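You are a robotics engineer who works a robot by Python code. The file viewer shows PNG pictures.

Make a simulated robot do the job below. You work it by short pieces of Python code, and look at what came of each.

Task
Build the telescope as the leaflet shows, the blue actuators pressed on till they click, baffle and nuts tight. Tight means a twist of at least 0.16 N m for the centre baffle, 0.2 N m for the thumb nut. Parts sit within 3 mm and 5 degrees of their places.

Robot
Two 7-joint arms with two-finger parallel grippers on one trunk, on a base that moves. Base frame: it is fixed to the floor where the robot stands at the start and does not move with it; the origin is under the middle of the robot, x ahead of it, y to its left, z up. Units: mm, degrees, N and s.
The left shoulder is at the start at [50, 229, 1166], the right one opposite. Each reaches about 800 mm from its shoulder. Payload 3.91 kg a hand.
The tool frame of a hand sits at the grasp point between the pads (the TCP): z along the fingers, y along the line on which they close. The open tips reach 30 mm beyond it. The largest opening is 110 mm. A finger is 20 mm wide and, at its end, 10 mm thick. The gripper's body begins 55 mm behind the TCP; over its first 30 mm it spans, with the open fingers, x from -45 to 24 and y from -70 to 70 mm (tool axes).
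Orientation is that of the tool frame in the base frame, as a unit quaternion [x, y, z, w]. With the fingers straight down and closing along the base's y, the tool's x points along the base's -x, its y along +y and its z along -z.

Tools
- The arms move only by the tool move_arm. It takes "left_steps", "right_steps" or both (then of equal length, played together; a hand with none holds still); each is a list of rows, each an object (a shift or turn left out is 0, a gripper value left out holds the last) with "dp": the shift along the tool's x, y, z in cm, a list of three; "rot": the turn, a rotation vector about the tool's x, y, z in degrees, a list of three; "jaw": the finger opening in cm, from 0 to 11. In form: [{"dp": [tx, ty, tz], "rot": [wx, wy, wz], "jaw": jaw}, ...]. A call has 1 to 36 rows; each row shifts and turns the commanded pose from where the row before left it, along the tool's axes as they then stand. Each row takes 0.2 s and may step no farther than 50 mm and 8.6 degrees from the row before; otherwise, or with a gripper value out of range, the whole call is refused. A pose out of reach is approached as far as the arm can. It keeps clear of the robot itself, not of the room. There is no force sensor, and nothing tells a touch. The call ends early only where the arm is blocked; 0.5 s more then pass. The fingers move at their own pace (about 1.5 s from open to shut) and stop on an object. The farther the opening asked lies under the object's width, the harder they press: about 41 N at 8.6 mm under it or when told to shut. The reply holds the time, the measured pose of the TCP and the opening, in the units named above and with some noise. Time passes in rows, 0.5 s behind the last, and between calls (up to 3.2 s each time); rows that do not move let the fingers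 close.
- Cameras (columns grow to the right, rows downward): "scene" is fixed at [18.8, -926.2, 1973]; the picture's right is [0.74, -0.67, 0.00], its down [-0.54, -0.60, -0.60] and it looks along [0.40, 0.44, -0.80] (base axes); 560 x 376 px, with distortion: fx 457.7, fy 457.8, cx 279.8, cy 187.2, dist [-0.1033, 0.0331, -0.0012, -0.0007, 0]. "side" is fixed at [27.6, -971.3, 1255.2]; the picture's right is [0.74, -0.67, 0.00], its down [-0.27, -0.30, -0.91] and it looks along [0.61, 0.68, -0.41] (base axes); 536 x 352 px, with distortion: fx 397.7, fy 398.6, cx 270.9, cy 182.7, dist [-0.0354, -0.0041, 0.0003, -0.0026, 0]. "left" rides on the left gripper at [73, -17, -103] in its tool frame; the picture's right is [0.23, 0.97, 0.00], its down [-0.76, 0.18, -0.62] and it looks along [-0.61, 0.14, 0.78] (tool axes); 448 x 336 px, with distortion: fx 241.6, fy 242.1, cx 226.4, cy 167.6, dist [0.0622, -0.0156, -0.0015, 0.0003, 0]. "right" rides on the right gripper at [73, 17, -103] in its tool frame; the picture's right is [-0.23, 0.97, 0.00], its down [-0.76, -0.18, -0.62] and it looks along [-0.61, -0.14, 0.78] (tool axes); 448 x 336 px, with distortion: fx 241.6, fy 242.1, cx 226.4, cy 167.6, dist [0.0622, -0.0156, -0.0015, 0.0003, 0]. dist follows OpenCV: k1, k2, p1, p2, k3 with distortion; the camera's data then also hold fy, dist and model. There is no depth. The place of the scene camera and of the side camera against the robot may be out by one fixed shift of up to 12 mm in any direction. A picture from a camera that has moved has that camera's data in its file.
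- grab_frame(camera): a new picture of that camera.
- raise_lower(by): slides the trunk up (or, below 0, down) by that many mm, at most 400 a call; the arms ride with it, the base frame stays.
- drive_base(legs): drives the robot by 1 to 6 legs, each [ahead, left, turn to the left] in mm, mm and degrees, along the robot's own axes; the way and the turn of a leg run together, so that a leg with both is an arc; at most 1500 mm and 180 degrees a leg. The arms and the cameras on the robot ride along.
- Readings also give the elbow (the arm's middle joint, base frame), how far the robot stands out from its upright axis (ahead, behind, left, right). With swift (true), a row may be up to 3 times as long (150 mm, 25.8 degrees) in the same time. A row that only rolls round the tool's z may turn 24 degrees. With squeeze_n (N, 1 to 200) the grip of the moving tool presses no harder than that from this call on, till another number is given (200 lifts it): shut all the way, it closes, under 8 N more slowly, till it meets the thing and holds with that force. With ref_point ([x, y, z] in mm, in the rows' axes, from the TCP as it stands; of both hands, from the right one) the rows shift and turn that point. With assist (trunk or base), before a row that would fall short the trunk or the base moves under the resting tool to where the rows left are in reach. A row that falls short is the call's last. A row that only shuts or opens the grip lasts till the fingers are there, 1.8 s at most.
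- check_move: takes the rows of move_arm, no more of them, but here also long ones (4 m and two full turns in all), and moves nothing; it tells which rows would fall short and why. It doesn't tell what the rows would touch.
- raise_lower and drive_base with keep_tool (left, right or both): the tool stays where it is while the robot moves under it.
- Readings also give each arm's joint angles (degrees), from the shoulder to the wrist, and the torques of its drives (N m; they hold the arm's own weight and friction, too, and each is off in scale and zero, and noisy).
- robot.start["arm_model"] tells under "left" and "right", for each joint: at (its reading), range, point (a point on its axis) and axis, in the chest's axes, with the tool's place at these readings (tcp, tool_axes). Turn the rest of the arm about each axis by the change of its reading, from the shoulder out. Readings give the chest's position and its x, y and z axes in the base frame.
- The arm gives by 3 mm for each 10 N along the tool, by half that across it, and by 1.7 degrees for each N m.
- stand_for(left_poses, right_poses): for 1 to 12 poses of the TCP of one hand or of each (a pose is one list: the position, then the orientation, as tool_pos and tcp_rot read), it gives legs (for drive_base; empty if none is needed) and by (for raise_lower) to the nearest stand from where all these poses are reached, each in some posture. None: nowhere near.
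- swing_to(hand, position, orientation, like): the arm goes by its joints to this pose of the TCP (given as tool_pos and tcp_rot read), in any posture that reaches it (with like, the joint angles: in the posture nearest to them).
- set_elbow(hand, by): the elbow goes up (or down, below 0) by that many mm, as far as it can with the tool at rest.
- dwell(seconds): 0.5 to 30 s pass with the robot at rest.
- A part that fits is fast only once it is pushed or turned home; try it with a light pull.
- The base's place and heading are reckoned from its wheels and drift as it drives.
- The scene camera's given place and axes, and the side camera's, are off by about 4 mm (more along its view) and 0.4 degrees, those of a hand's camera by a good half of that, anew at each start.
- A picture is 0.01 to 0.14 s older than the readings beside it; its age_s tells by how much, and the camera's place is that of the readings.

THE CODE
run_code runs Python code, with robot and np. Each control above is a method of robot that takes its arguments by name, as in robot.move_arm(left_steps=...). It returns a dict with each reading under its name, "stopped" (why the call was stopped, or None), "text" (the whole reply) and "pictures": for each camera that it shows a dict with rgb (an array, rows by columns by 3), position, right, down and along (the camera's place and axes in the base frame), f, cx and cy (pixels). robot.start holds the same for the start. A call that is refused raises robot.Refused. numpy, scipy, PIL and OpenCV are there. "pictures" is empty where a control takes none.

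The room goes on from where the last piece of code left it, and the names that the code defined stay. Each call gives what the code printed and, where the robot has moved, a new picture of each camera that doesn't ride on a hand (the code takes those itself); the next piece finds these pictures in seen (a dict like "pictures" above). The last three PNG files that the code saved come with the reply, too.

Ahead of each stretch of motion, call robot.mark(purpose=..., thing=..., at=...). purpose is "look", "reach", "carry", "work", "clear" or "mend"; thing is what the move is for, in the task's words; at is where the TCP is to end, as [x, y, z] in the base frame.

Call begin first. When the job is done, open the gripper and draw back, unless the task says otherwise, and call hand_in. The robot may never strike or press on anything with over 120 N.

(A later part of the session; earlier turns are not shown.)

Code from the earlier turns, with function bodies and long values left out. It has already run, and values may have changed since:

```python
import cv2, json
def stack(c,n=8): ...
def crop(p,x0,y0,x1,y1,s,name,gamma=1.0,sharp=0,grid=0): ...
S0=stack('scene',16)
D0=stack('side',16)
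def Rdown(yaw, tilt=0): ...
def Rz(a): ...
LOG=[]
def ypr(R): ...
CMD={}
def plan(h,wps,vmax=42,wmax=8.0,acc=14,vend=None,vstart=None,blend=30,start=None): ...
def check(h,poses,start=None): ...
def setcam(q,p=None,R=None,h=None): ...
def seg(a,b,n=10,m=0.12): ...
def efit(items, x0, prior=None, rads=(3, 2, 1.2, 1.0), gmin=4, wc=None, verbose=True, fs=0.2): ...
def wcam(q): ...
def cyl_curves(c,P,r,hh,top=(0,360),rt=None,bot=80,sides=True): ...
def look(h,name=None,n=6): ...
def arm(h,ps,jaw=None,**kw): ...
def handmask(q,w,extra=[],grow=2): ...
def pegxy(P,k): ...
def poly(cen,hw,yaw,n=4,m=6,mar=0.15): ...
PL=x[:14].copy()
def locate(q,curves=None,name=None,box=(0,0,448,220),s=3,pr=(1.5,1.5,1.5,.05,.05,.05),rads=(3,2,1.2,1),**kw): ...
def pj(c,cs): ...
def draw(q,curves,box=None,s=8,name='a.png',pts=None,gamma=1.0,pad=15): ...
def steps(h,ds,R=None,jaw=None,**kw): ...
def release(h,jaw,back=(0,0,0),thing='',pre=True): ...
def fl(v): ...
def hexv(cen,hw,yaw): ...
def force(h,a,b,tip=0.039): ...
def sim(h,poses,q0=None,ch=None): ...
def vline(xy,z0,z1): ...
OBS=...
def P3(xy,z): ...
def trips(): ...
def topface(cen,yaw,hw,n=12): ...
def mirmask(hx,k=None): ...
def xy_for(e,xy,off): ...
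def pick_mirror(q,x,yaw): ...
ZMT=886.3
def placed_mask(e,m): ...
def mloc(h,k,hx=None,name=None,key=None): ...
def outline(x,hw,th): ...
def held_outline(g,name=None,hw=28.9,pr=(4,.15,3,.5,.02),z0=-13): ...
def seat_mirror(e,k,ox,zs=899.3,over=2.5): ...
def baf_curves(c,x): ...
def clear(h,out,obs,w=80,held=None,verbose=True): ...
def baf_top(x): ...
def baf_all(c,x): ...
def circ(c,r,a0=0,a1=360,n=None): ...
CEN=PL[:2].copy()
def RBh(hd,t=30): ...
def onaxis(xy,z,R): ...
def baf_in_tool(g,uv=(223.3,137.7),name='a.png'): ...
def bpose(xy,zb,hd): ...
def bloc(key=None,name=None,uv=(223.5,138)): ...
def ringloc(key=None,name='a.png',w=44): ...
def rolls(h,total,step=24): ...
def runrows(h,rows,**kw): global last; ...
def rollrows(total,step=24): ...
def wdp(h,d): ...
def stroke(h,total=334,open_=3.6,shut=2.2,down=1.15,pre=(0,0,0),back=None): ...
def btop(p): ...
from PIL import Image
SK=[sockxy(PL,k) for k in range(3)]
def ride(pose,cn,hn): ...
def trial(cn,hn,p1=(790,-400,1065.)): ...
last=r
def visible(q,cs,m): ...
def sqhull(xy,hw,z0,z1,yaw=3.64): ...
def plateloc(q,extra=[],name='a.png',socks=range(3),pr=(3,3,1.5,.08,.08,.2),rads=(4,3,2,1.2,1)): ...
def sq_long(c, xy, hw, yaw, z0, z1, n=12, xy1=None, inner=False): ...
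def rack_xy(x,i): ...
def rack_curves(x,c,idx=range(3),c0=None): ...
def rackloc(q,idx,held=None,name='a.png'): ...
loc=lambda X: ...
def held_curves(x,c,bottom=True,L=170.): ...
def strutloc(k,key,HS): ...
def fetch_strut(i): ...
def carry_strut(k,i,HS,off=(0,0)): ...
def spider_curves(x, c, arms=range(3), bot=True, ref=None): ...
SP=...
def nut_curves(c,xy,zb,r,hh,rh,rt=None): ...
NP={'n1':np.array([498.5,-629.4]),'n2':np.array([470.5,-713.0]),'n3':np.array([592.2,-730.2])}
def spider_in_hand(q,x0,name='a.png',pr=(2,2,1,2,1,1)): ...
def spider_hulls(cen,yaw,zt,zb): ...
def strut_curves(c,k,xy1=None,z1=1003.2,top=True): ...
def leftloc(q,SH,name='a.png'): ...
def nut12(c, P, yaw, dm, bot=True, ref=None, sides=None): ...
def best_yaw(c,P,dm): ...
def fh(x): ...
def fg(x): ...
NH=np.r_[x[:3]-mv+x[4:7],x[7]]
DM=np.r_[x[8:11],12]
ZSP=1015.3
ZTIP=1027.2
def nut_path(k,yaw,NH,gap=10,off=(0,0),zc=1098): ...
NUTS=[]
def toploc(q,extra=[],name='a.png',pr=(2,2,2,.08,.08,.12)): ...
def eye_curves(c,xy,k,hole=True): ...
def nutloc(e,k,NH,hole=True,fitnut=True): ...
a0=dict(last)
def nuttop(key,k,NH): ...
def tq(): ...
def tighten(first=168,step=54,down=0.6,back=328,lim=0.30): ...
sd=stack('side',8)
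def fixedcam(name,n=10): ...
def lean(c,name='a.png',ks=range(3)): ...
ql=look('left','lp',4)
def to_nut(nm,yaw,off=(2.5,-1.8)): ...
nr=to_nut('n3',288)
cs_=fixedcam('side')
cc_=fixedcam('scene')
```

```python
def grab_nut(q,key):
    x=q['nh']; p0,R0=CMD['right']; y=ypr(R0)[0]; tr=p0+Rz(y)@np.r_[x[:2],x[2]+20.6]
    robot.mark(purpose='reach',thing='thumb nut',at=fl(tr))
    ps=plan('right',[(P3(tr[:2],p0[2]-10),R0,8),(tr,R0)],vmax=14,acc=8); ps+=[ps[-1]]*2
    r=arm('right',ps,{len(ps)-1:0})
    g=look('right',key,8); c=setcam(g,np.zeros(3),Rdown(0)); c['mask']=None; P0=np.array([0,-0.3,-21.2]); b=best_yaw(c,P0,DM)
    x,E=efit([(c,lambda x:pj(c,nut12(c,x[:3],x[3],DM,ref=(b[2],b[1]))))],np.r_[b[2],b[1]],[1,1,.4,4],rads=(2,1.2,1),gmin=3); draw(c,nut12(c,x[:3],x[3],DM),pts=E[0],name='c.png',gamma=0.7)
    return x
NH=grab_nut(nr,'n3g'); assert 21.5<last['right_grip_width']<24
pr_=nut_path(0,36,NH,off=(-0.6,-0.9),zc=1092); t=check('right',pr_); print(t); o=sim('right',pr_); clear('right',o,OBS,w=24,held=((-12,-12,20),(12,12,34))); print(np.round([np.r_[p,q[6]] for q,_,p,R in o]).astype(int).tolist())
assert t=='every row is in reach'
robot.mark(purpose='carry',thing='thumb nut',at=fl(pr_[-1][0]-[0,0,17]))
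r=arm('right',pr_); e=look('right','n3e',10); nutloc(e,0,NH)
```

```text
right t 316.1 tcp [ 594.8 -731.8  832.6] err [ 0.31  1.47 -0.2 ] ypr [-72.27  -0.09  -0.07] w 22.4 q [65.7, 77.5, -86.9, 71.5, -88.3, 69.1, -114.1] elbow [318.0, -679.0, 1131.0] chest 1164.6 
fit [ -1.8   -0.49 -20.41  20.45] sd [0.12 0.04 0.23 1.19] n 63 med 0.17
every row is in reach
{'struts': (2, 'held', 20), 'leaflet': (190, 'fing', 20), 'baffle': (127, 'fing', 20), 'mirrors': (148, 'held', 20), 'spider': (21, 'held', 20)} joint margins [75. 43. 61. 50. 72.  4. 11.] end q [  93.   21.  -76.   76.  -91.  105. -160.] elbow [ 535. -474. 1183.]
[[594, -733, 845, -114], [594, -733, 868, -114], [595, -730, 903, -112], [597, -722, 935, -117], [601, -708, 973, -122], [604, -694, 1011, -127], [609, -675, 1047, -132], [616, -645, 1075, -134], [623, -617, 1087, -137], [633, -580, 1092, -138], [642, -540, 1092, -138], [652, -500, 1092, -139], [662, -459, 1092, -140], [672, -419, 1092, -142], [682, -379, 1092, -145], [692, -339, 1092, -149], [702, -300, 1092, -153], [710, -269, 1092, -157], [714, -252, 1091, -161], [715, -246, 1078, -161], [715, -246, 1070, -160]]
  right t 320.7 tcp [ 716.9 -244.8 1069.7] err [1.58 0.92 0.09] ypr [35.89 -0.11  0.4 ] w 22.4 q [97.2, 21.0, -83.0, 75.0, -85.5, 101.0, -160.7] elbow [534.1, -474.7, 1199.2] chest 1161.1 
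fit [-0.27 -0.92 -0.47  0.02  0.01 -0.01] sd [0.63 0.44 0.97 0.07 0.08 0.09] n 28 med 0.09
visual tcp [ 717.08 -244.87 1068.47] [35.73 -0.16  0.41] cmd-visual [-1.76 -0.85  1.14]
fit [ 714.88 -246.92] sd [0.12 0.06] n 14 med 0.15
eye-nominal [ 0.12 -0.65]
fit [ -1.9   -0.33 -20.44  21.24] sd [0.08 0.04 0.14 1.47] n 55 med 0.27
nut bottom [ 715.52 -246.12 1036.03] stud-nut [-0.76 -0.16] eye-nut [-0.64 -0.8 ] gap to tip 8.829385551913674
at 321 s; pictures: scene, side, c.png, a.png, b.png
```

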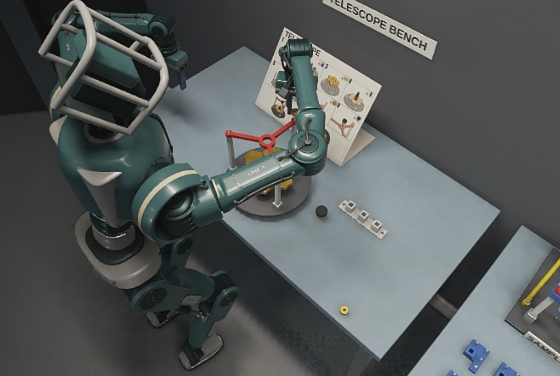

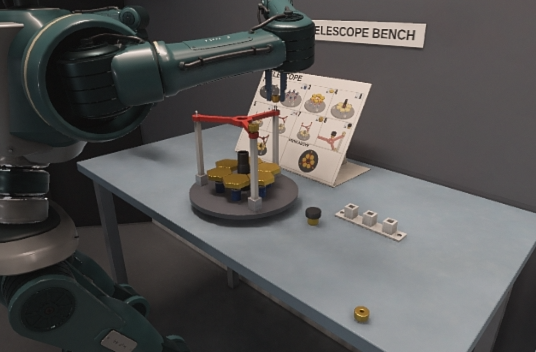

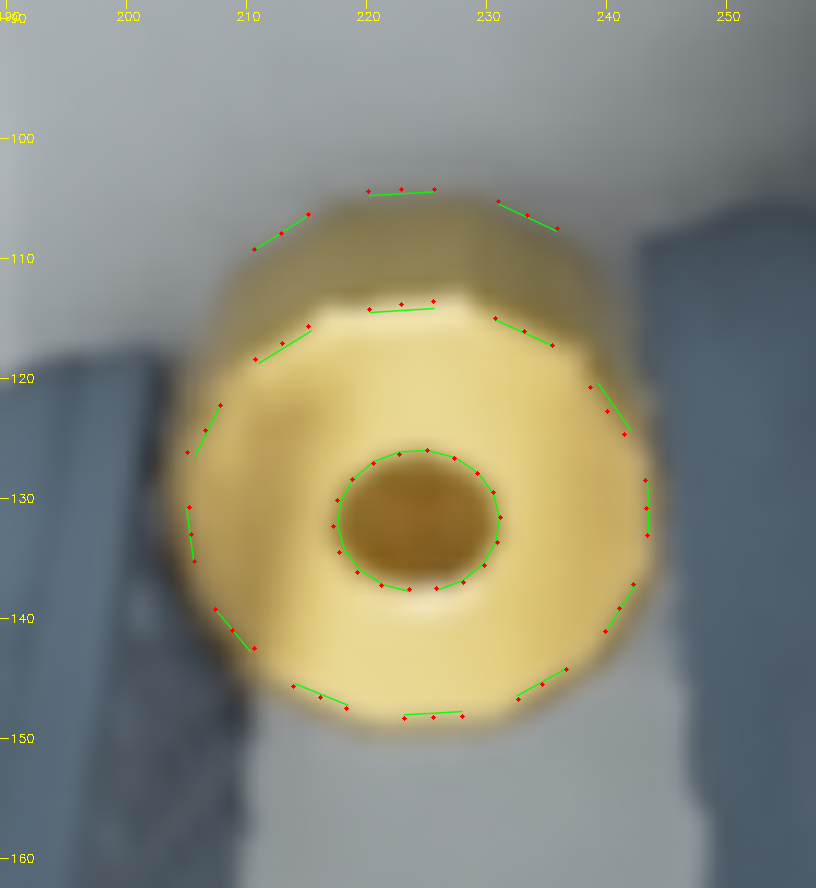

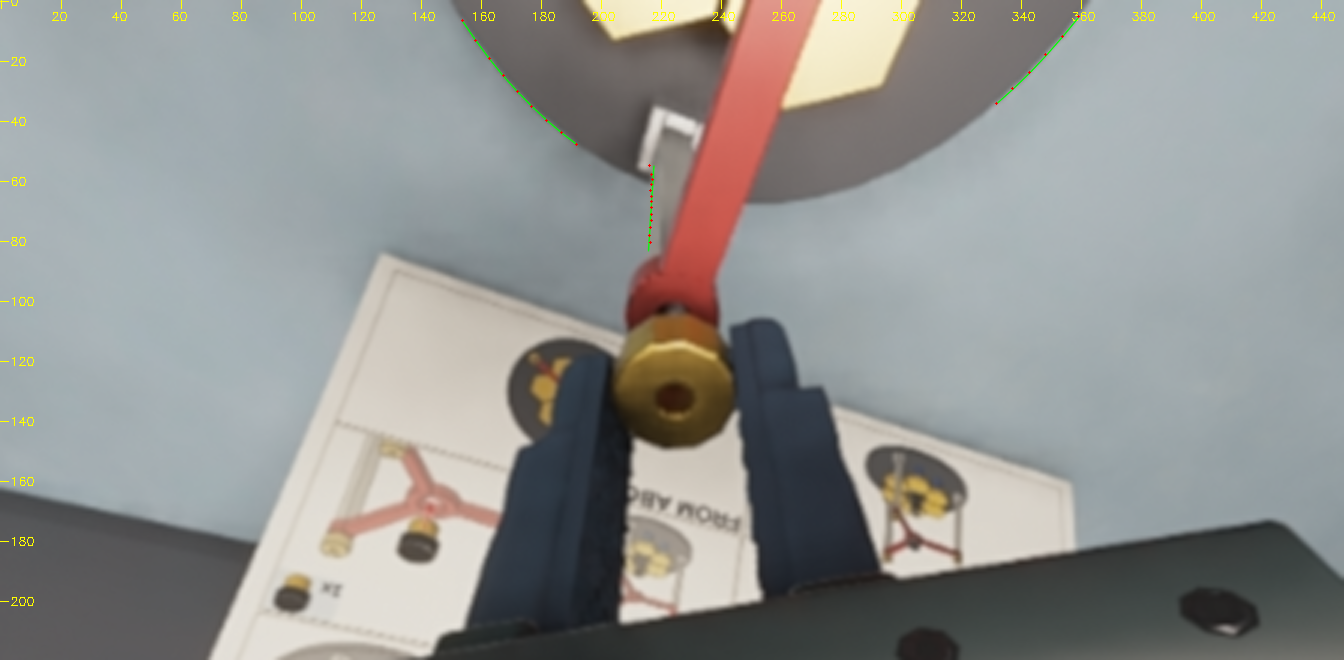

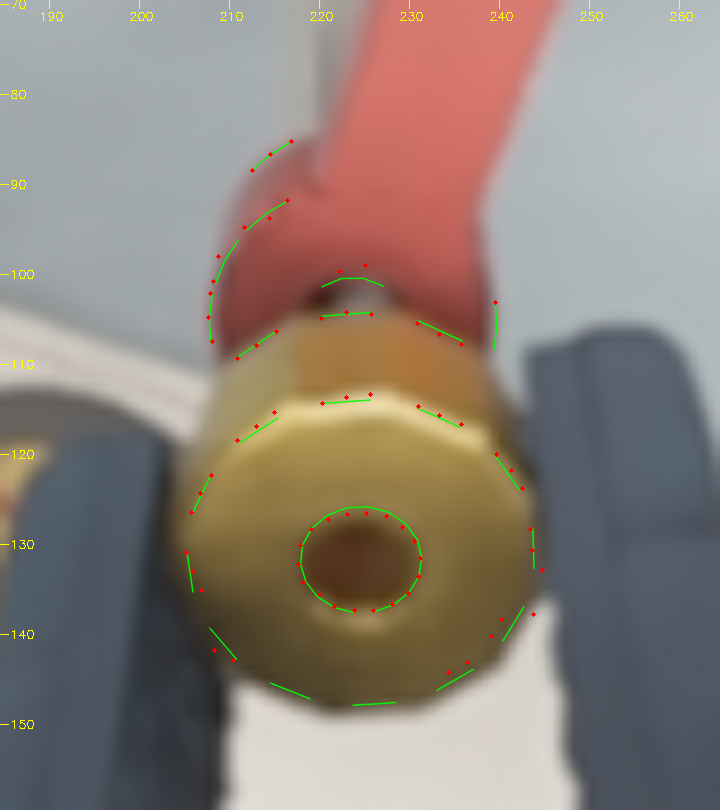

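```python
from scipy.spatial import ConvexHull
def occluded(c,X,bodies):
    # X: points; bodies: list of point sets (convex); true where the line from the camera to X crosses a body
    X=np.asarray(X); hid=np.zeros(len(X),bool); o=c['T']; D=X-o
    for B in bodies:
        eq=ConvexHull(B).equations; n=eq[:,:3]; d0=n@o+eq[:,3]; dn=D@n.T
        with np.errstate(divide='ignore',invalid='ignore'): t=-d0[None]/dn
        tin=np.where(dn<0,t,-np.inf).max(1); tout=np.where(dn>0,t,np.inf).min(1)
        L=np.linalg.norm(D,axis=1); hid|=(tin<tout)&(tin>0)&((1-tin)*L>4)
    return hid
def vis3(c,cs,bodies,m):
    X=np.vstack(cs); uv=np.vstack(pj(c,cs)).round().astype(int); ok=(uv[:,0]>=2)&(uv[:,0]<446)&(uv[:,1]>=2)&(uv[:,1]<334)
    hid=~ok; hid[ok]=m[uv[ok,1],uv[ok,0]]>0; hid|=occluded(c,X,bodies); hid=np.split(hid,np.cumsum([len(c_) for c_ in cs])[:-1]); out=[]
    for c_,h_ in zip(cs,hid):
        idx=np.where(~h_)[0]
        for run_ in np.split(idx,np.where(np.diff(idx)>1)[0]+1):
            if len(run_)>=3: out.append(c_[run_])
    return out
def grow(B,g): m_=B.mean(0); d=B-m_; return B+g*np.sign(np.round(d,3))
def toploc(q,extra=[],name='a.png',pr=(2,2,2,.08,.08,.12),spider=False):
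    if not q.get('yc'): q['tR']=Rz(-0.25)@q['tR']; q['yc']=True
    m=handmask(q,q['w']+1,extra); cw=wcam(q); q['hm']=m.copy(); q['mask']=None
    nb=[np.vstack([circ(P3(SK[k],ZSP),13.5),circ(P3(SK[k],ZSP+14),13.5)]) for k in NUTS]
    sp=[grow(H,1.3) for H in spider_hulls(CEN,3.64,ZSP,1003.2)]+nb
    bf=[np.vstack([circ(P3(CEN,850),15.5),circ(P3(CEN,933),17)])]; st=[sqhull(SK[k],8,863,1003) for k in range(3)]
    mi=[np.vstack([hexv(P3(pegxy(PL,j),ZMT),30.5,33.64),hexv(P3(pegxy(PL,j),ZMT-13),30.5,33.64),hexv(P3(pegxy(PL,j),ZMT-23),22,33.64)]) for j in range(6)]
    so=[sqhull(SK[k],13,833,862) for k in range(3)]
    C=vis3(cw,[circ(PL[[0,1,3]],PL[7],0,358,180)],sp+bf+st+mi+so,m)
    C+=vis3(cw,[u for k in range(3) for u in poly(P3(SK[k],860.9),11,3.64)],sp+bf+st+mi,m)
    C+=vis3(cw,[e for k in range(6) for e in topface(P3(pegxy(PL,k),ZMT),33.64,28.4,8)],sp+bf+st,m)
    C+=vis3(cw,[u[4:] for k in range(3) for u in sq_long(cw,SK[k],6,3.64,833.2,1003.2,n=24)],sp+bf+mi,m)
    return locate(q,C,name=name,pr=pr,rads=(3,2,1.2,1))
def arm_curves(c,k,d):
    a=np.radians(3.64+120*k); u=np.array([np.cos(a),np.sin(a),0]); v=np.array([-u[1],u[0],0]); o=P3(CEN+d[:2],ZSP+d[2])
    return [seg(o+u*40+s*SP[6]*v,o+u*102+s*SP[6]*v,16,0.01) for s in (1,-1)]
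nutloc(e,0,NH)
c=dict(e['cam']); c['mask']=cv2.erode(e['hm'],np.ones((3,3),np.uint8))
f=lambda d:arm_curves(c,0,d)+[u+[0,0,d[2]] for u in eye_curves(c,SK[0]+d[:2],0,False)]
x,E=efit([(c,lambda d:pj(c,f(d)))],np.zeros(3),[1.5,1.5,.7],rads=(2.5,1.5,1),gmin=2); draw(c,f(x),(185,0,285,130),7,'c.png',E[0],gamma=0.7)
print('eye-nut',SK[0]+x[:2]-e['nb'][:2])
```

```text
fit [-0.52 -1.17 -0.46  0.06 -0.04  0.03] sd [0.34 0.33 0.31 0.06 0.06 0.06] n 94 med 0.1
visual tcp [ 716.89 -245.01 1068.55] [35.77 -0.1   0.42] cmd-visual [-1.57 -0.71  1.06]
fit [ 714.77 -247.  ] sd [0.12 0.06] n 14 med 0.16
eye-nominal [ 0.01 -0.73]
fit [ -1.9   -0.33 -20.44  21.24] sd [0.08 0.04 0.14 1.47] n 55 med 0.27
nut bottom [ 715.36 -246.23 1036.11] stud-nut [-0.6  -0.04] eye-nut [-0.59 -0.78] gap to tip 8.9096126021268
fit [-0.01 -0.2  -1.37] sd [0.22 0.1  0.57] n 35 med 0.24
eye-nut [-0.61 -0.24]
at 321 s; pictures: a.png, b.png, c.png
```

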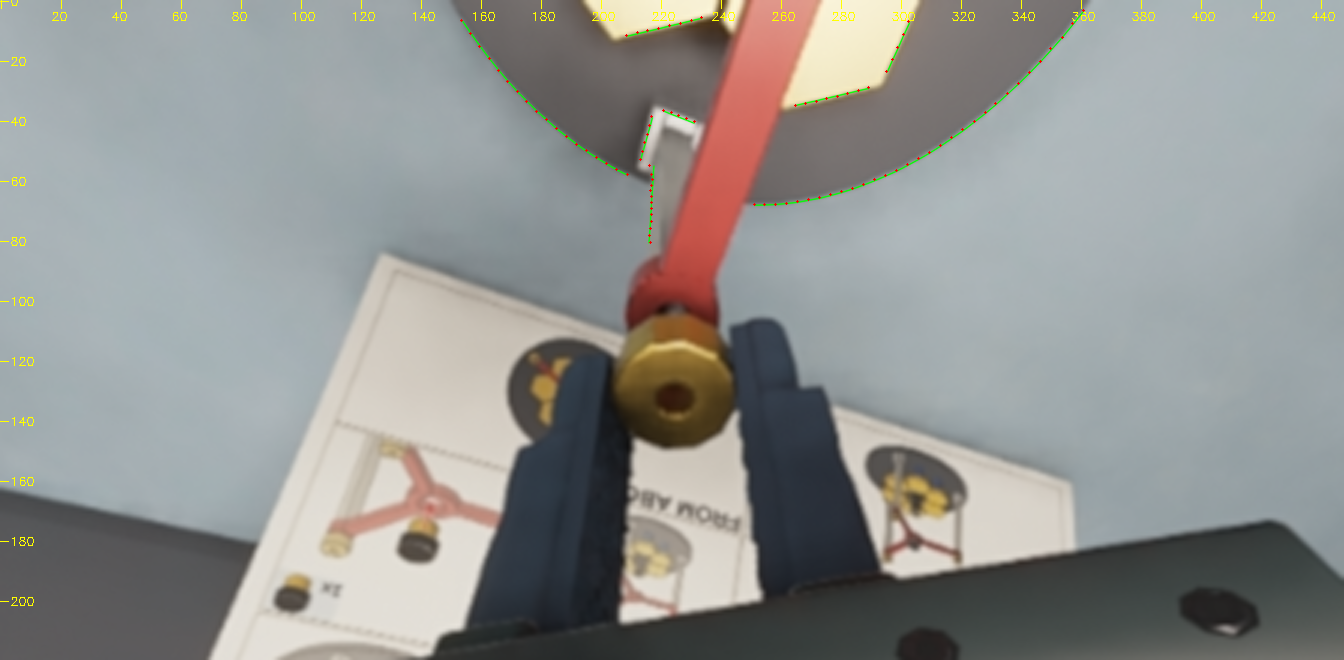

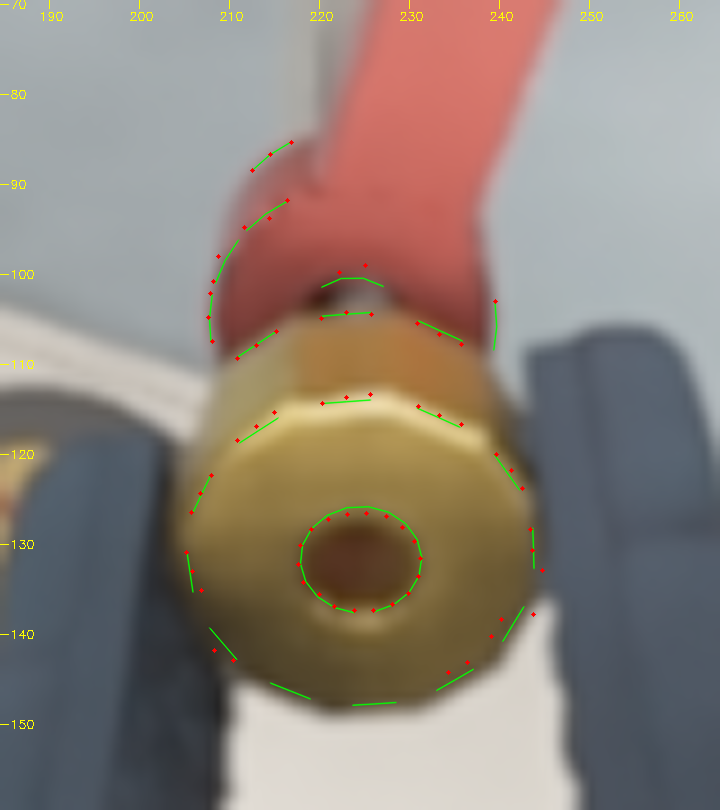

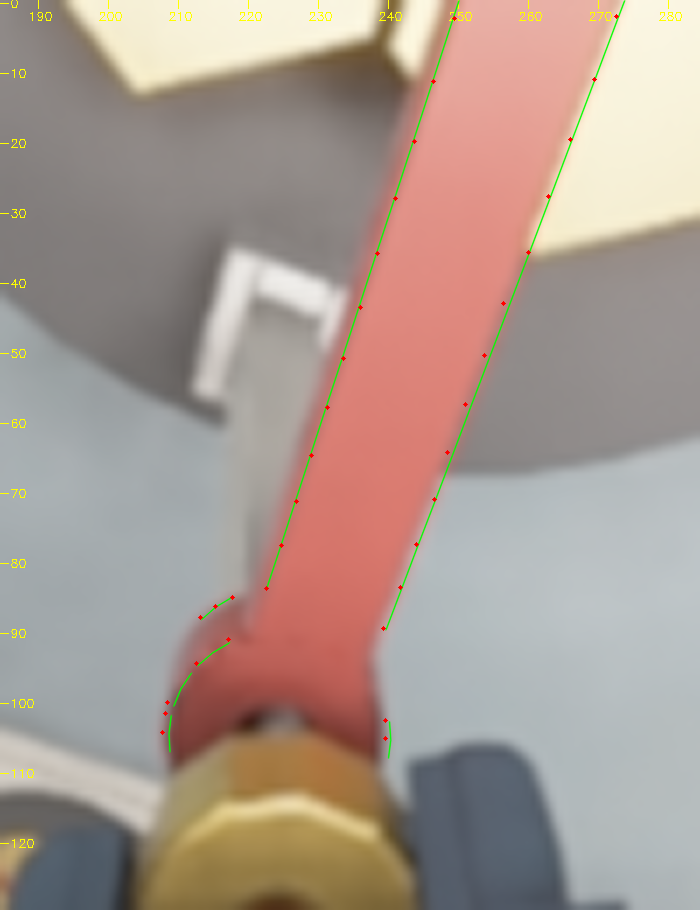

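```python
def nut_down(e,k,d,key):
    a0=dict(last); tot=e['nb'][2]-1020.7+2.2
    r=steps('right',[np.r_[d*0.85,-2.5],np.r_[d*0.15,-3.5],(0,0,-3),(0,0,-3),(0,0,-(tot-12)*0.55),(0,0,-(tot-12)*0.45)]); print(force('right',a0,r,0.03))
    q=look('right',key,8); nutloc(q,k,e['nh'],False); return q
e2=nut_down(e,0,np.array([-0.75,-0.05]),'n3b')
RP=[float(-e2['nh'][0]),float(e2['nh'][1]+0.3),0.]
for kw in ({},{'swift':True}):
    try: print(kw,robot.check_move(right_steps=rollrows(324),ref_point=RP,**kw)['text'])
    except Exception as ex: print(kw,ex)
```

```text
right t 322.3 tcp [ 715.  -244.8 1059.7] err [0.43 0.97 7.7 ] ypr [35.89  0.4   0.11] w 22.4 q [96.3, 21.5, -83.2, 76.1, -86.3, 99.8, -160.3] elbow [530.4, -474.9, 1193.2] chest 1159.8 
(array([  1.03,   1.25, -16.93]), array([-7.9 , -1.  , -4.98, -0.12, -0.07,  0.02, -0.01]))
fit [-0.23 -0.85  0.45  0.05 -0.09  0.13] sd [0.3  0.31 0.28 0.05 0.06 0.06] n 99 med 0.09
visual tcp [ 715.73 -245.2  1060.  ] [35.66  0.36  0.23] cmd-visual [-1.16 -0.57 -8.  ]
fit [ 715.31 -247.08] sd [0.27 0.16] n 7 med 0.15
eye-nominal [ 0.56 -0.81]
fit [ -1.79  -0.43 -20.46  20.23] sd [0.08 0.04 0.14 1.36] n 55 med 0.27
nut bottom [ 714.62 -246.37 1027.53] stud-nut [0.14 0.1 ] eye-nut [ 0.7  -0.71] gap to tip 0.32545094319334567
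{} every row is in reach
{'swift': True} every row is in reach
at 322 s; pictures: scene, side, a.png, b.png
```

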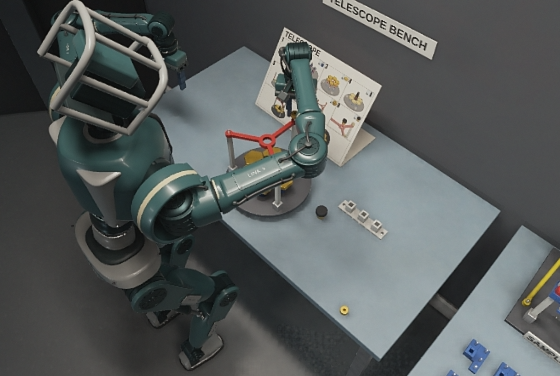

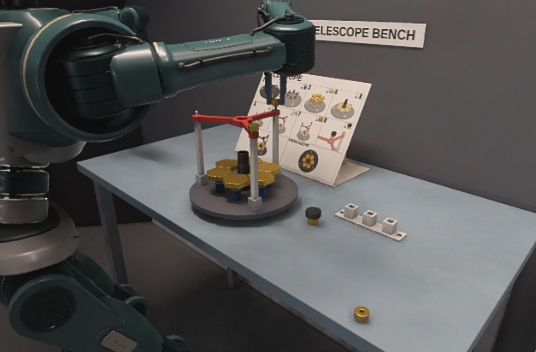

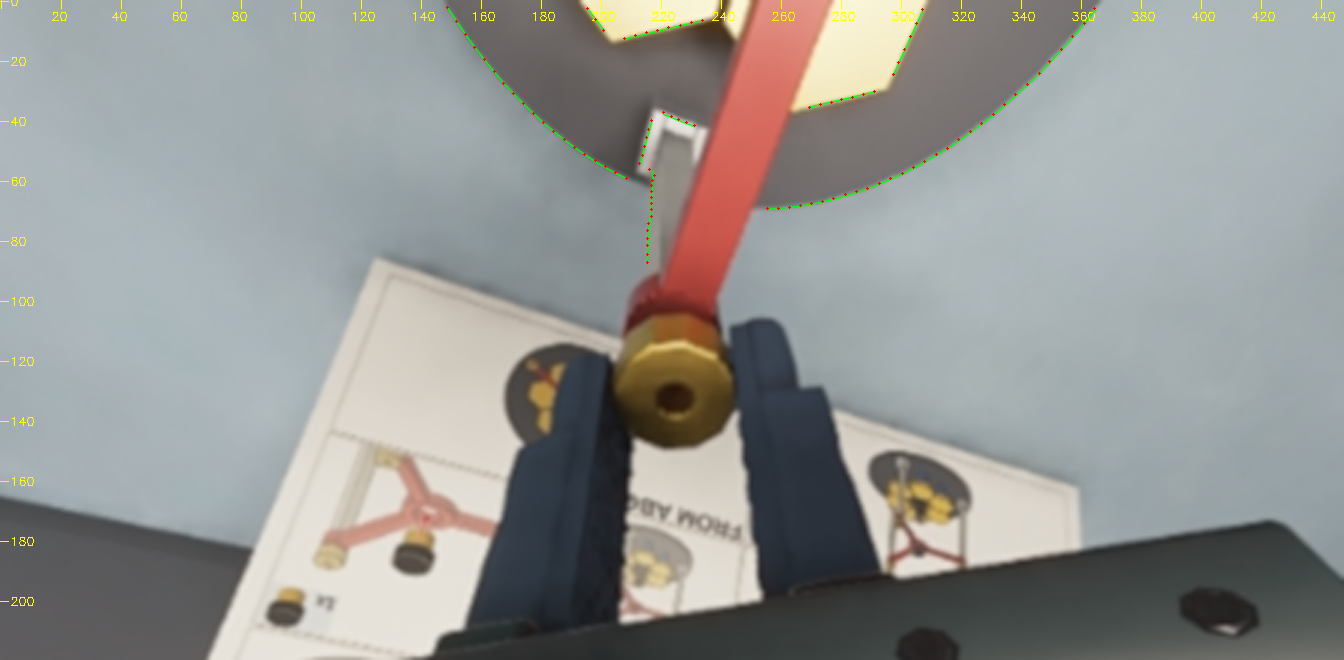

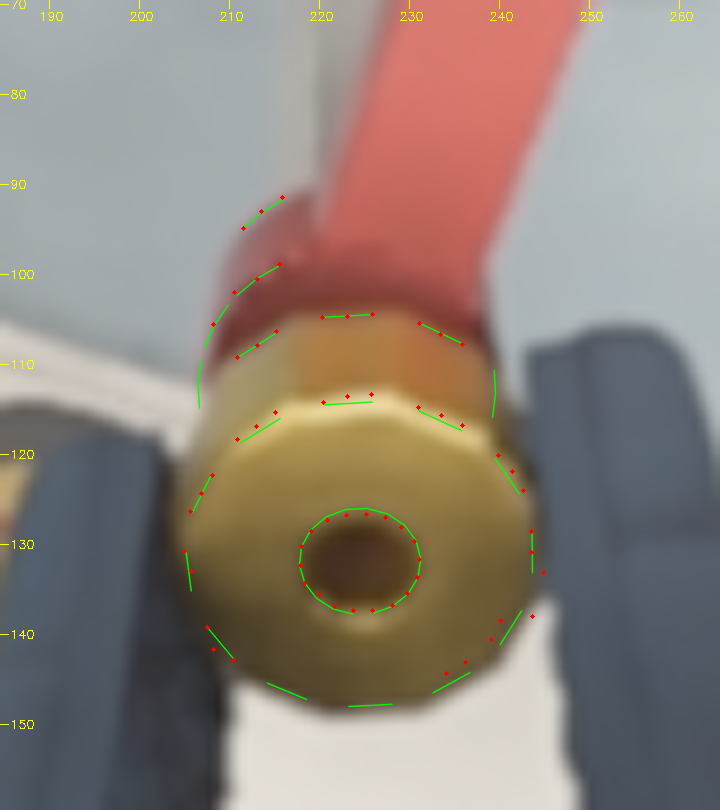

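```python
cs_=fixedcam('side',14)
cur=[circ(P3(SK[0],ZTIP),1.9),circ(P3(SK[0],ZSP),3),circ(P3(SK[0],ZSP),11),circ(e2['nb'],12),circ(e2['nb']+[0,0,12],12)]+sq_long(cs_,SK[0],6,3.64,833.2,1003.2)
a=draw(cs_,cur,(260,90,292,130),20,None,gamma=0.8); b=crop(cs_,260,90,292,130,20,None,gamma=0.8,sharp=0.8,grid=10); Image.fromarray(np.hstack([a,b])).save('a.png')
c=e['cam']; cur=[circ(P3(SK[0],ZSP),3),circ(P3(SK[0],ZSP),4),circ(P3(SK[0],ZSP),11)]+cyl_curves(c,P3(SK[0],ZSP-4),3,14)[2:]
a=draw(c,cur,(204,82,244,116),20,None,gamma=0.6); b=crop(c,204,82,244,116,20,None,gamma=0.6,sharp=0.8,grid=10); Image.fromarray(np.hstack([a,b])).save('b.png')
lean(cs_,None)
```

```text
0 dir [ 0.74 -0.68] foot, top offset [-0.14  1.23 -0.08]
1 dir [ 0.86 -0.52] foot, top offset [-0.06  1.49  0.07]
2 dir [ 0.78 -0.63] foot, top offset [ 0.16  1.75 -0.1 ]
at 322 s; pictures: a.png, b.png
```

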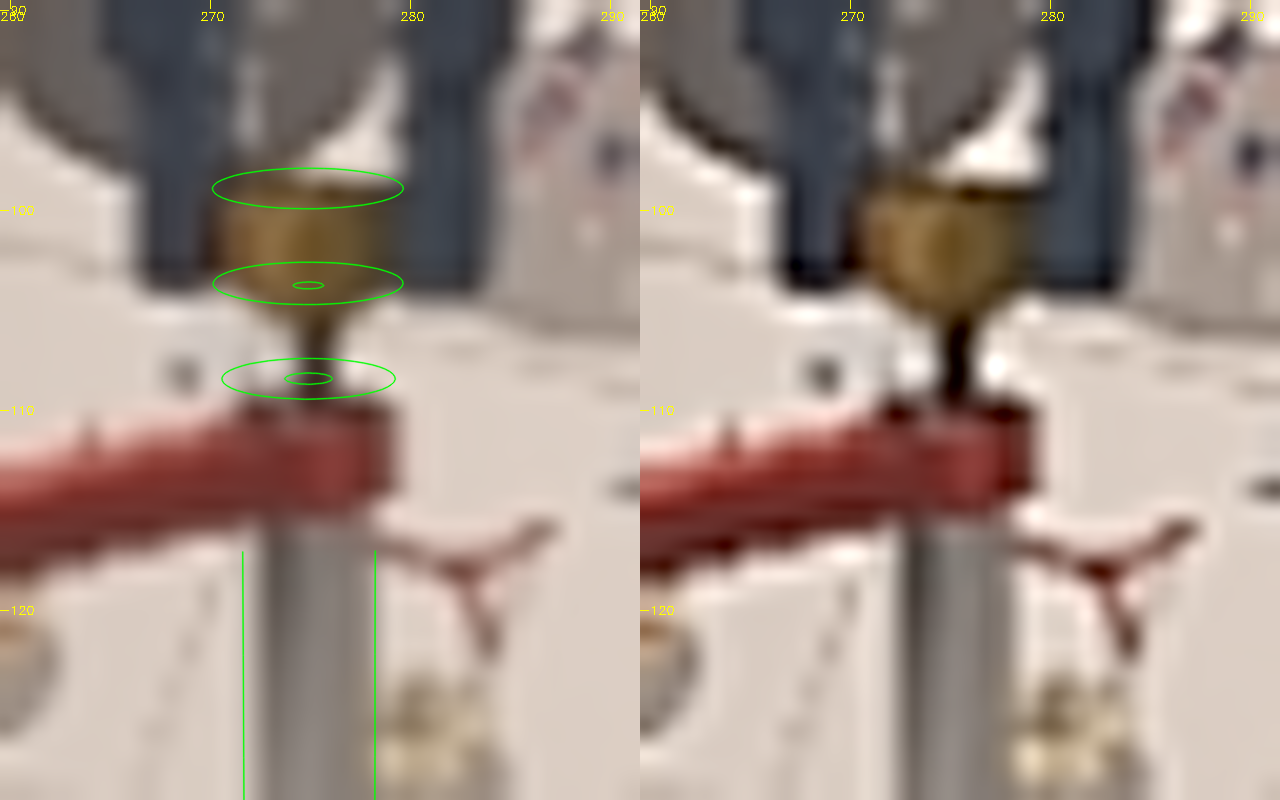

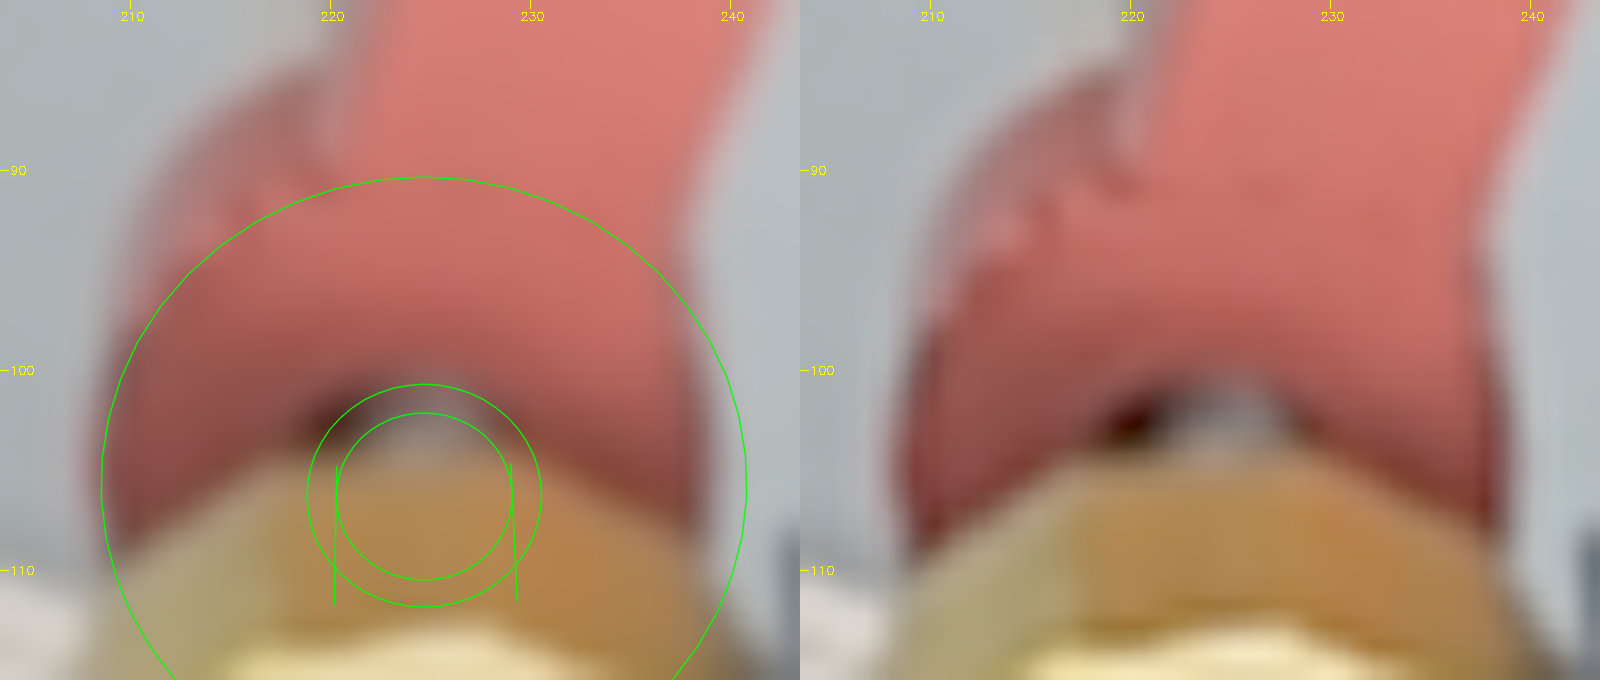

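```python
robot.mark(purpose='mend',thing='thumb nut',at=fl(CMD['right'][0]+[0.6,-0.7,2]))
r=steps('right',[(0,0,6),(0,0,5),(0.55,-0.7,0.3)]); print(force('right',a0 if False else LOG[-3],r,0.03))
e3=look('right','n3c',12); nutloc(e3,0,NH,False)
cs_=fixedcam('side',14); crop(cs_,260,90,292,130,20,'c.png',gamma=0.8,sharp=0.8,grid=10)
def prof(c,rows,u0,u1):
    return np.round(c['rgb'][rows[0]:rows[1]+1,u0:u1+1].mean((0,2))).astype(int)
print(np.arange(264,287)); 
for rw in ((99,101),(106,108),(112,113),(120,124)): print(rw,prof(cs_,rw,264,286))
```

```text
right t 323.1 tcp [ 717.  -245.6 1061.9] err [ 1.88  0.87 -1.4 ] ypr [35.75 -0.22  0.43] w 22.4 q [96.6, 21.4, -83.2, 75.6, -85.9, 100.5, -160.6] elbow [535.1, -477.5, 1198.0] chest 1160.5 
(array([0.63, 1.01, 0.47]), array([ 0.51, -0.76,  0.01, -0.37,  0.01,  0.09,  0.  ]))
fit [-0.68 -1.27  0.22  0.08 -0.08 -0.  ] sd [0.31 0.31 0.28 0.05 0.06 0.06] n 97 med 0.07
visual tcp [ 716.59 -246.48 1062.19] [35.7  -0.14  0.41] cmd-visual [-1.47  0.01  1.11]
fit [ 715.12 -247.13] sd [0.29 0.15] n 8 med 0.11
eye-nominal [ 0.37 -0.86]
fit [ -1.82  -0.41 -20.45  20.27] sd [0.08 0.04 0.14 1.37] n 55 med 0.25
nut bottom [ 715.16 -247.72 1029.74] stud-nut [-0.41  1.45] eye-nut [-0.04  0.6 ] gap to tip 2.544458200105737
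[264 265 266 267 268 269 270 271 272 273 274 275 276 277 278 279 280 281 282 283 284 285 286]
(99, 101) [198 202 178  89  53  56  48  41  63  80  88  74  64  58  48  41  45  49  52  47  50 104 144]
(106, 108) [195 195 196 197 177 164 187 184 170 184 150  46  54 184 198 191 192 194 190 189 188 181 167]
(112, 113) [102 106  91  80  77  70  62  61  58  53  51  60  64  59  54  91 179 200 197 197 197 198 198]
(120, 124) [196 195 195 195 191 185 190 198 160  91  91  97 109 106 130 184 178 180 192 149 138 184 196]
at 323 s; pictures: scene, side, a.png, b.png, c.png
```

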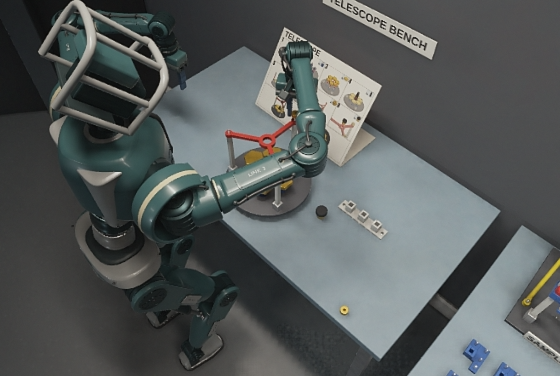

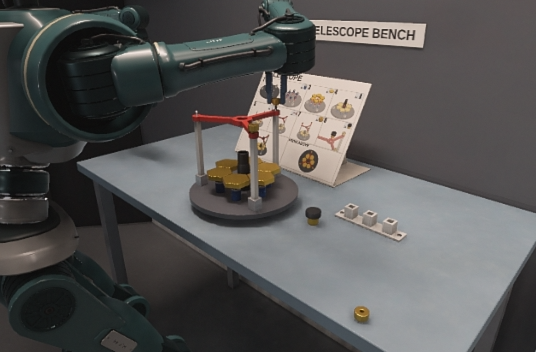

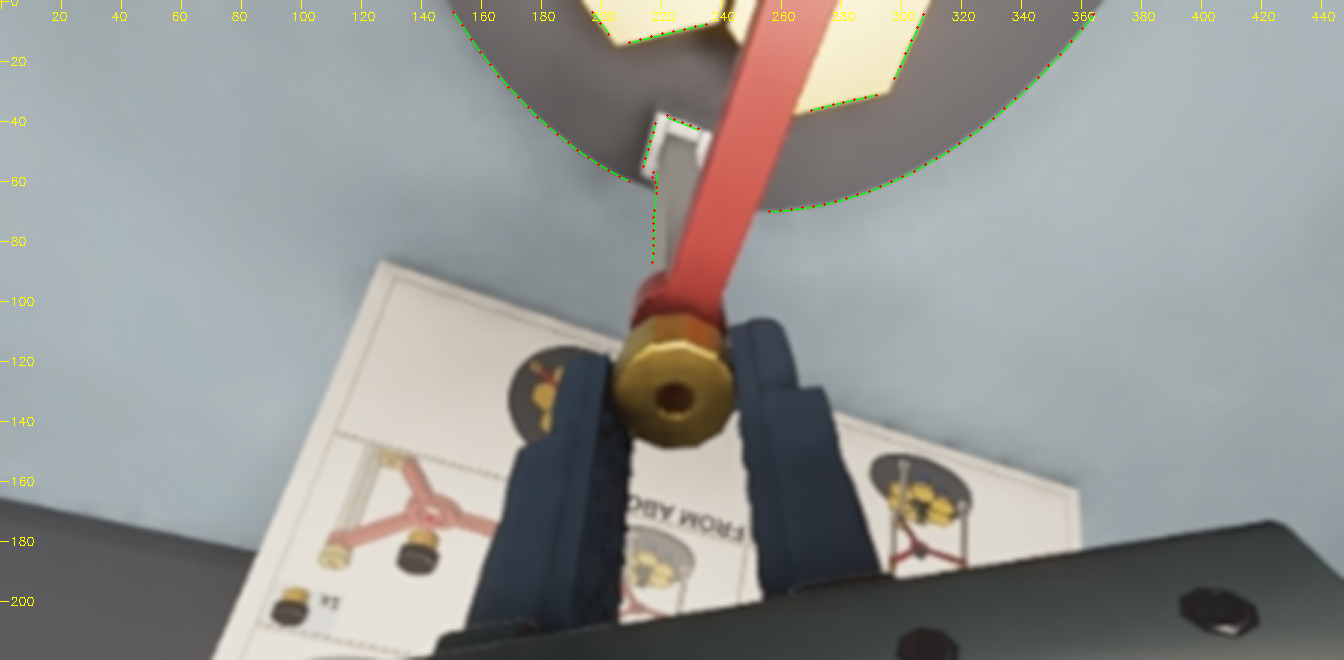

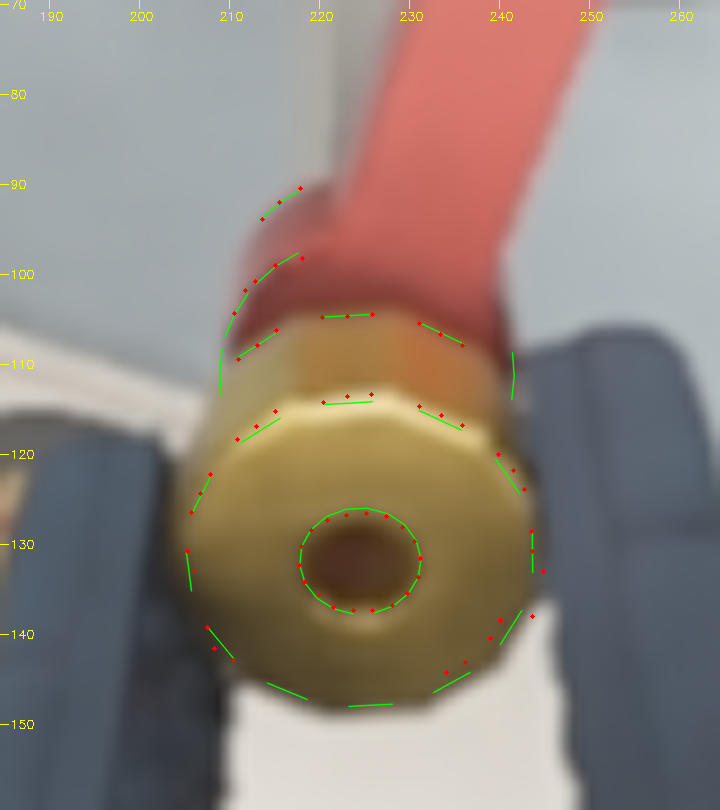

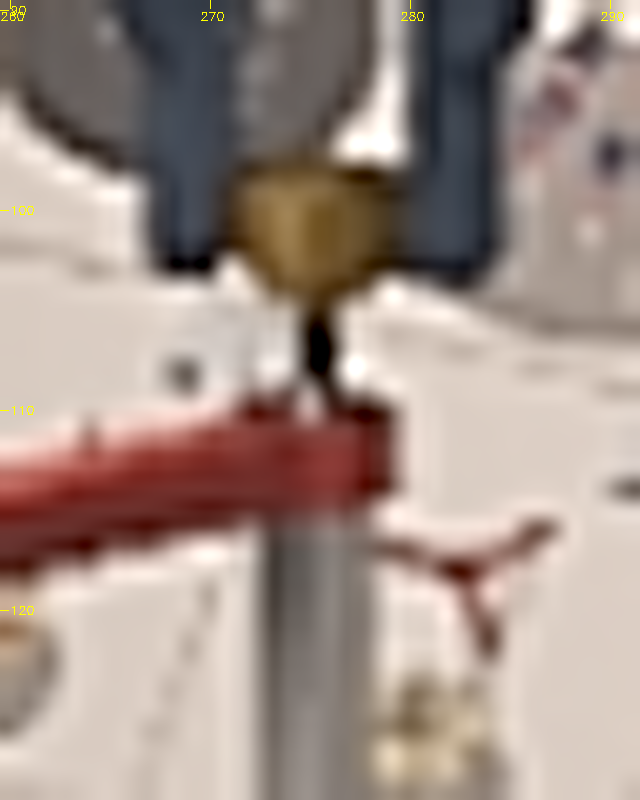

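```python
a0=dict(last); robot.mark(purpose='carry',thing='thumb nut',at=fl(CMD['right'][0]+[0,0,-11]))
r=steps('right',[(-0.05,0.25,-1.2),(0,0,-1.6),(0,0,-1.6),(0,0,-1.6)]); print(force('right',a0,r,0.03))
e4=look('right','n3d',10); nutloc(e4,0,NH,False)
cs_=fixedcam('side',14); crop(cs_,260,90,292,130,20,'c.png',gamma=0.8,sharp=0.8,grid=10)
for rw in ((100,102),(107,108),(112,113),(120,124)): print(rw,prof(cs_,rw,264,286))
```

```text
right t 324.2 tcp [ 715.9 -245.9 1060.4] err [0.83 0.32 3.1 ] ypr [35.75  0.14  0.44] w 22.4 q [96.3, 21.5, -83.2, 76.0, -86.1, 100.1, -160.4] elbow [531.8, -478.2, 1194.3] chest 1160.4 
(array([ 0.15,  0.12, -7.73]), array([-3.71, -0.16, -2.25,  0.09, -0.05,  0.  ,  0.06]))
fit [-1.18 -1.06 -0.24  0.03 -0.13  0.11] sd [0.3  0.3  0.28 0.05 0.06 0.06] n 99 med 0.07
visual tcp [ 715.76 -246.03 1059.98] [35.72  0.12  0.28] cmd-visual [-0.69 -0.19 -2.68]
fit [ 714.79 -246.75] sd [0.34 0.18] n 7 med 0.13
eye-nominal [ 0.04 -0.47]
fit [ -1.79  -0.41 -20.45  19.92] sd [0.08 0.04 0.14 1.48] n 54 med 0.27
nut bottom [ 714.5  -247.24 1027.52] stud-nut [0.25 0.97] eye-nut [0.29 0.49] gap to tip 0.3209935261120336
(100, 102) [194 204 159  57  49  54  40  51  66  80  87  69  61  61  49  41  46  50  49  47  62 110 141]
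(107, 108) [195 196 196 197 168 153 188 185 167 187 176  86  58 186 202 197 195 195 188 185 191 190 179]
(112, 113) [ 98 104  90  78  76  69  62  61  58  53  52  61  64  59  55  98 183 200 197 197 197 198 198]
(120, 124) [196 195 195 195 191 185 190 199 160  90  91 104 113 110 125 174 179 180 192 149 138 184 196]
at 324 s; pictures: scene, side, a.png, b.png, c.png
```

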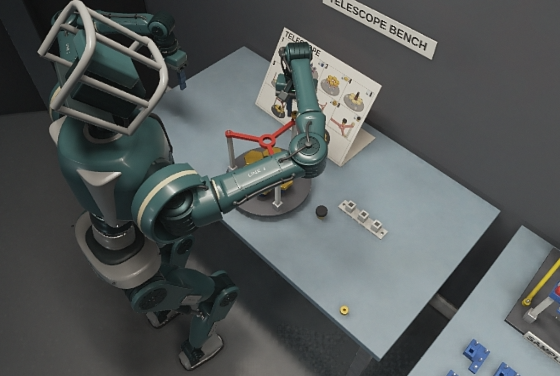

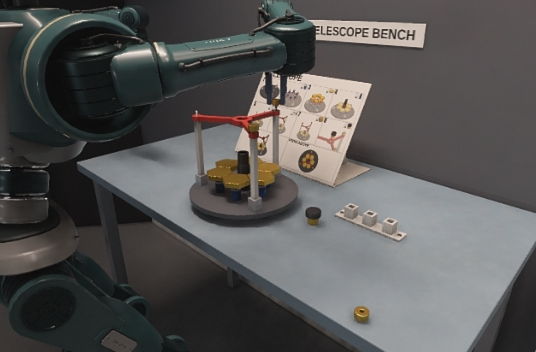

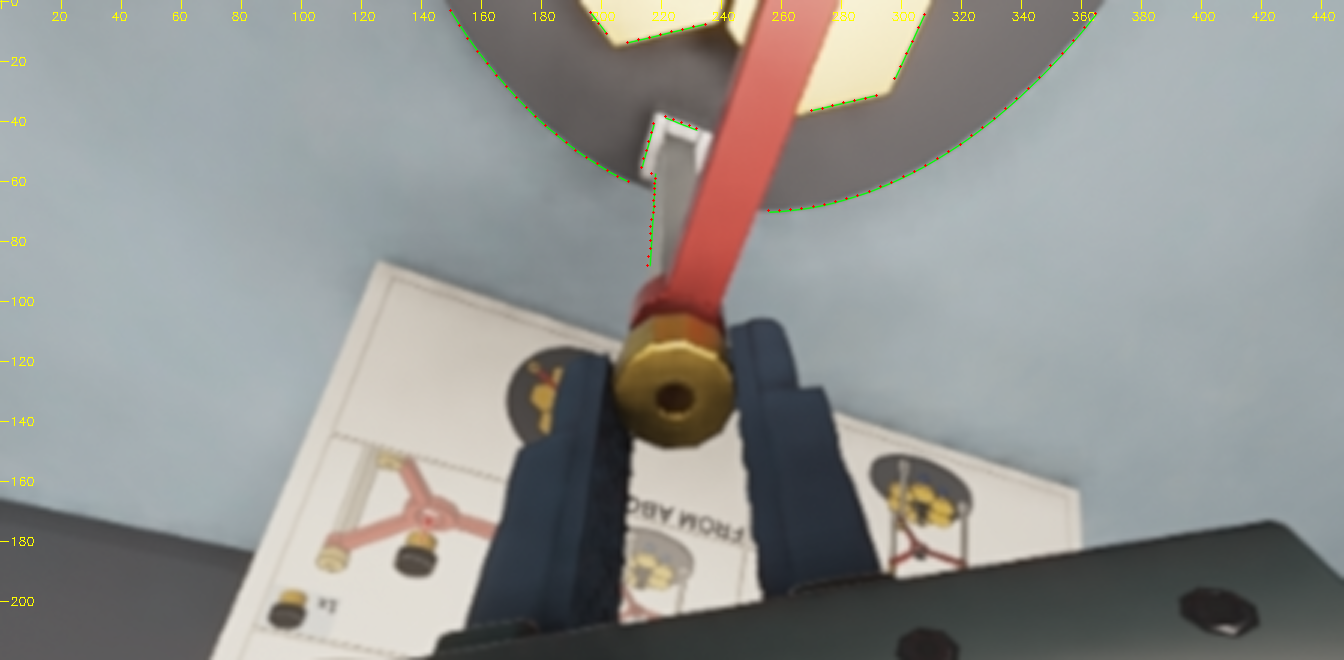

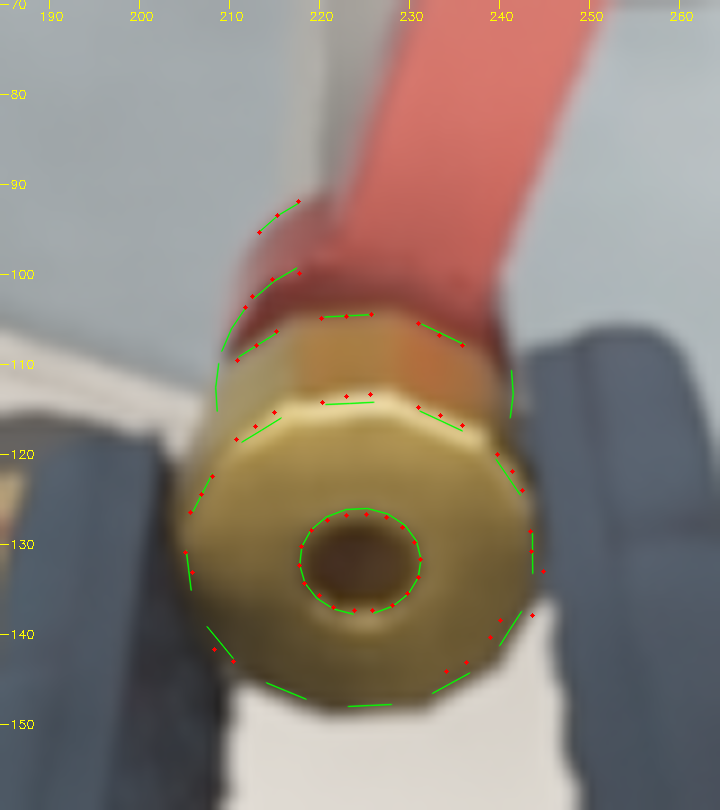

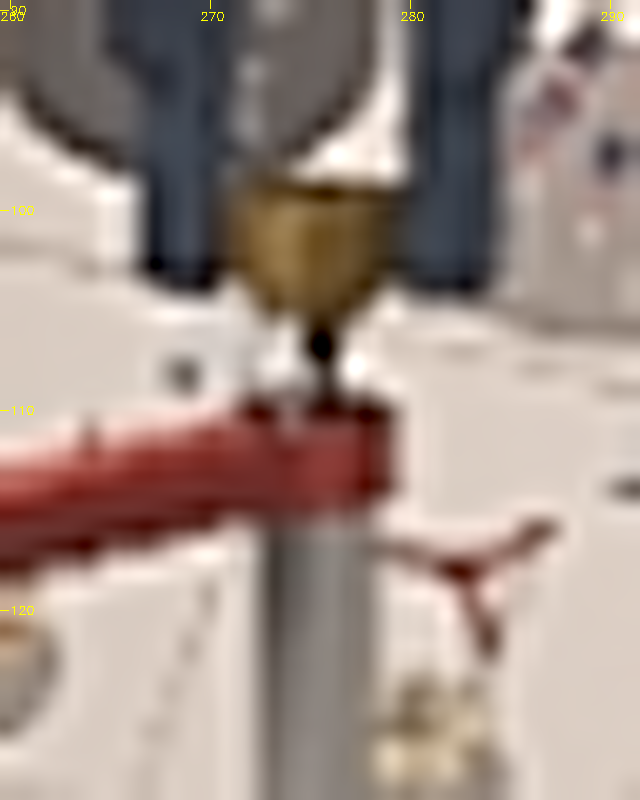

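```python
robot.mark(purpose='mend',thing='thumb nut',at=fl(CMD['right'][0]+[0,0,37]))
r=steps('right',[(0,0,7),(0,0,14),(0,0,11),(0,0,5)])
e5=look('right','n3f',14); nutloc(e5,0,NH,True)
c=e5['cam']; cur=[circ(P3(SK[0],ZTIP),1.9),circ(P3(SK[0],ZTIP-1.1),3),circ(P3(SK[0],ZSP),4),circ(P3(SK[0],ZSP),11)]
a=draw(c,cur,(206,76,244,112),20,None,gamma=0.6); b=crop(c,206,76,244,112,20,None,gamma=0.6,sharp=0.8,grid=10); Image.fromarray(np.hstack([a,b])).save('c.png')
```

```text
right t 325.3 tcp [ 716.9 -245.7 1094.6] err [1.83 0.52 0.3 ] ypr [35.86 -0.15  0.29] w 22.4 q [99.5, 20.4, -81.7, 73.5, -84.2, 103.6, -161.2] elbow [532.5, -473.9, 1212.4] chest 1160.1 
fit [-1.14 -1.47 -0.64  0.03 -0.05  0.05] sd [0.37 0.37 0.35 0.06 0.06 0.06] n 92 med 0.07
visual tcp [ 716.   -246.5  1094.01] [35.74 -0.06  0.38] cmd-visual [-0.93  0.28  0.29]
fit [ 714.12 -246.88] sd [0.09 0.07] n 19 med 0.16
eye-nominal [-0.63 -0.6 ]
fit [ -1.99  -0.27 -20.44  21.7 ] sd [0.08 0.04 0.14 1.47] n 56 med 0.25
nut bottom [ 714.39 -247.72 1061.57] stud-nut [0.36 1.45] eye-nut [-0.27  0.85] gap to tip 34.365628947387904
at 325 s; pictures: scene, side, a.png, b.png, c.png
```

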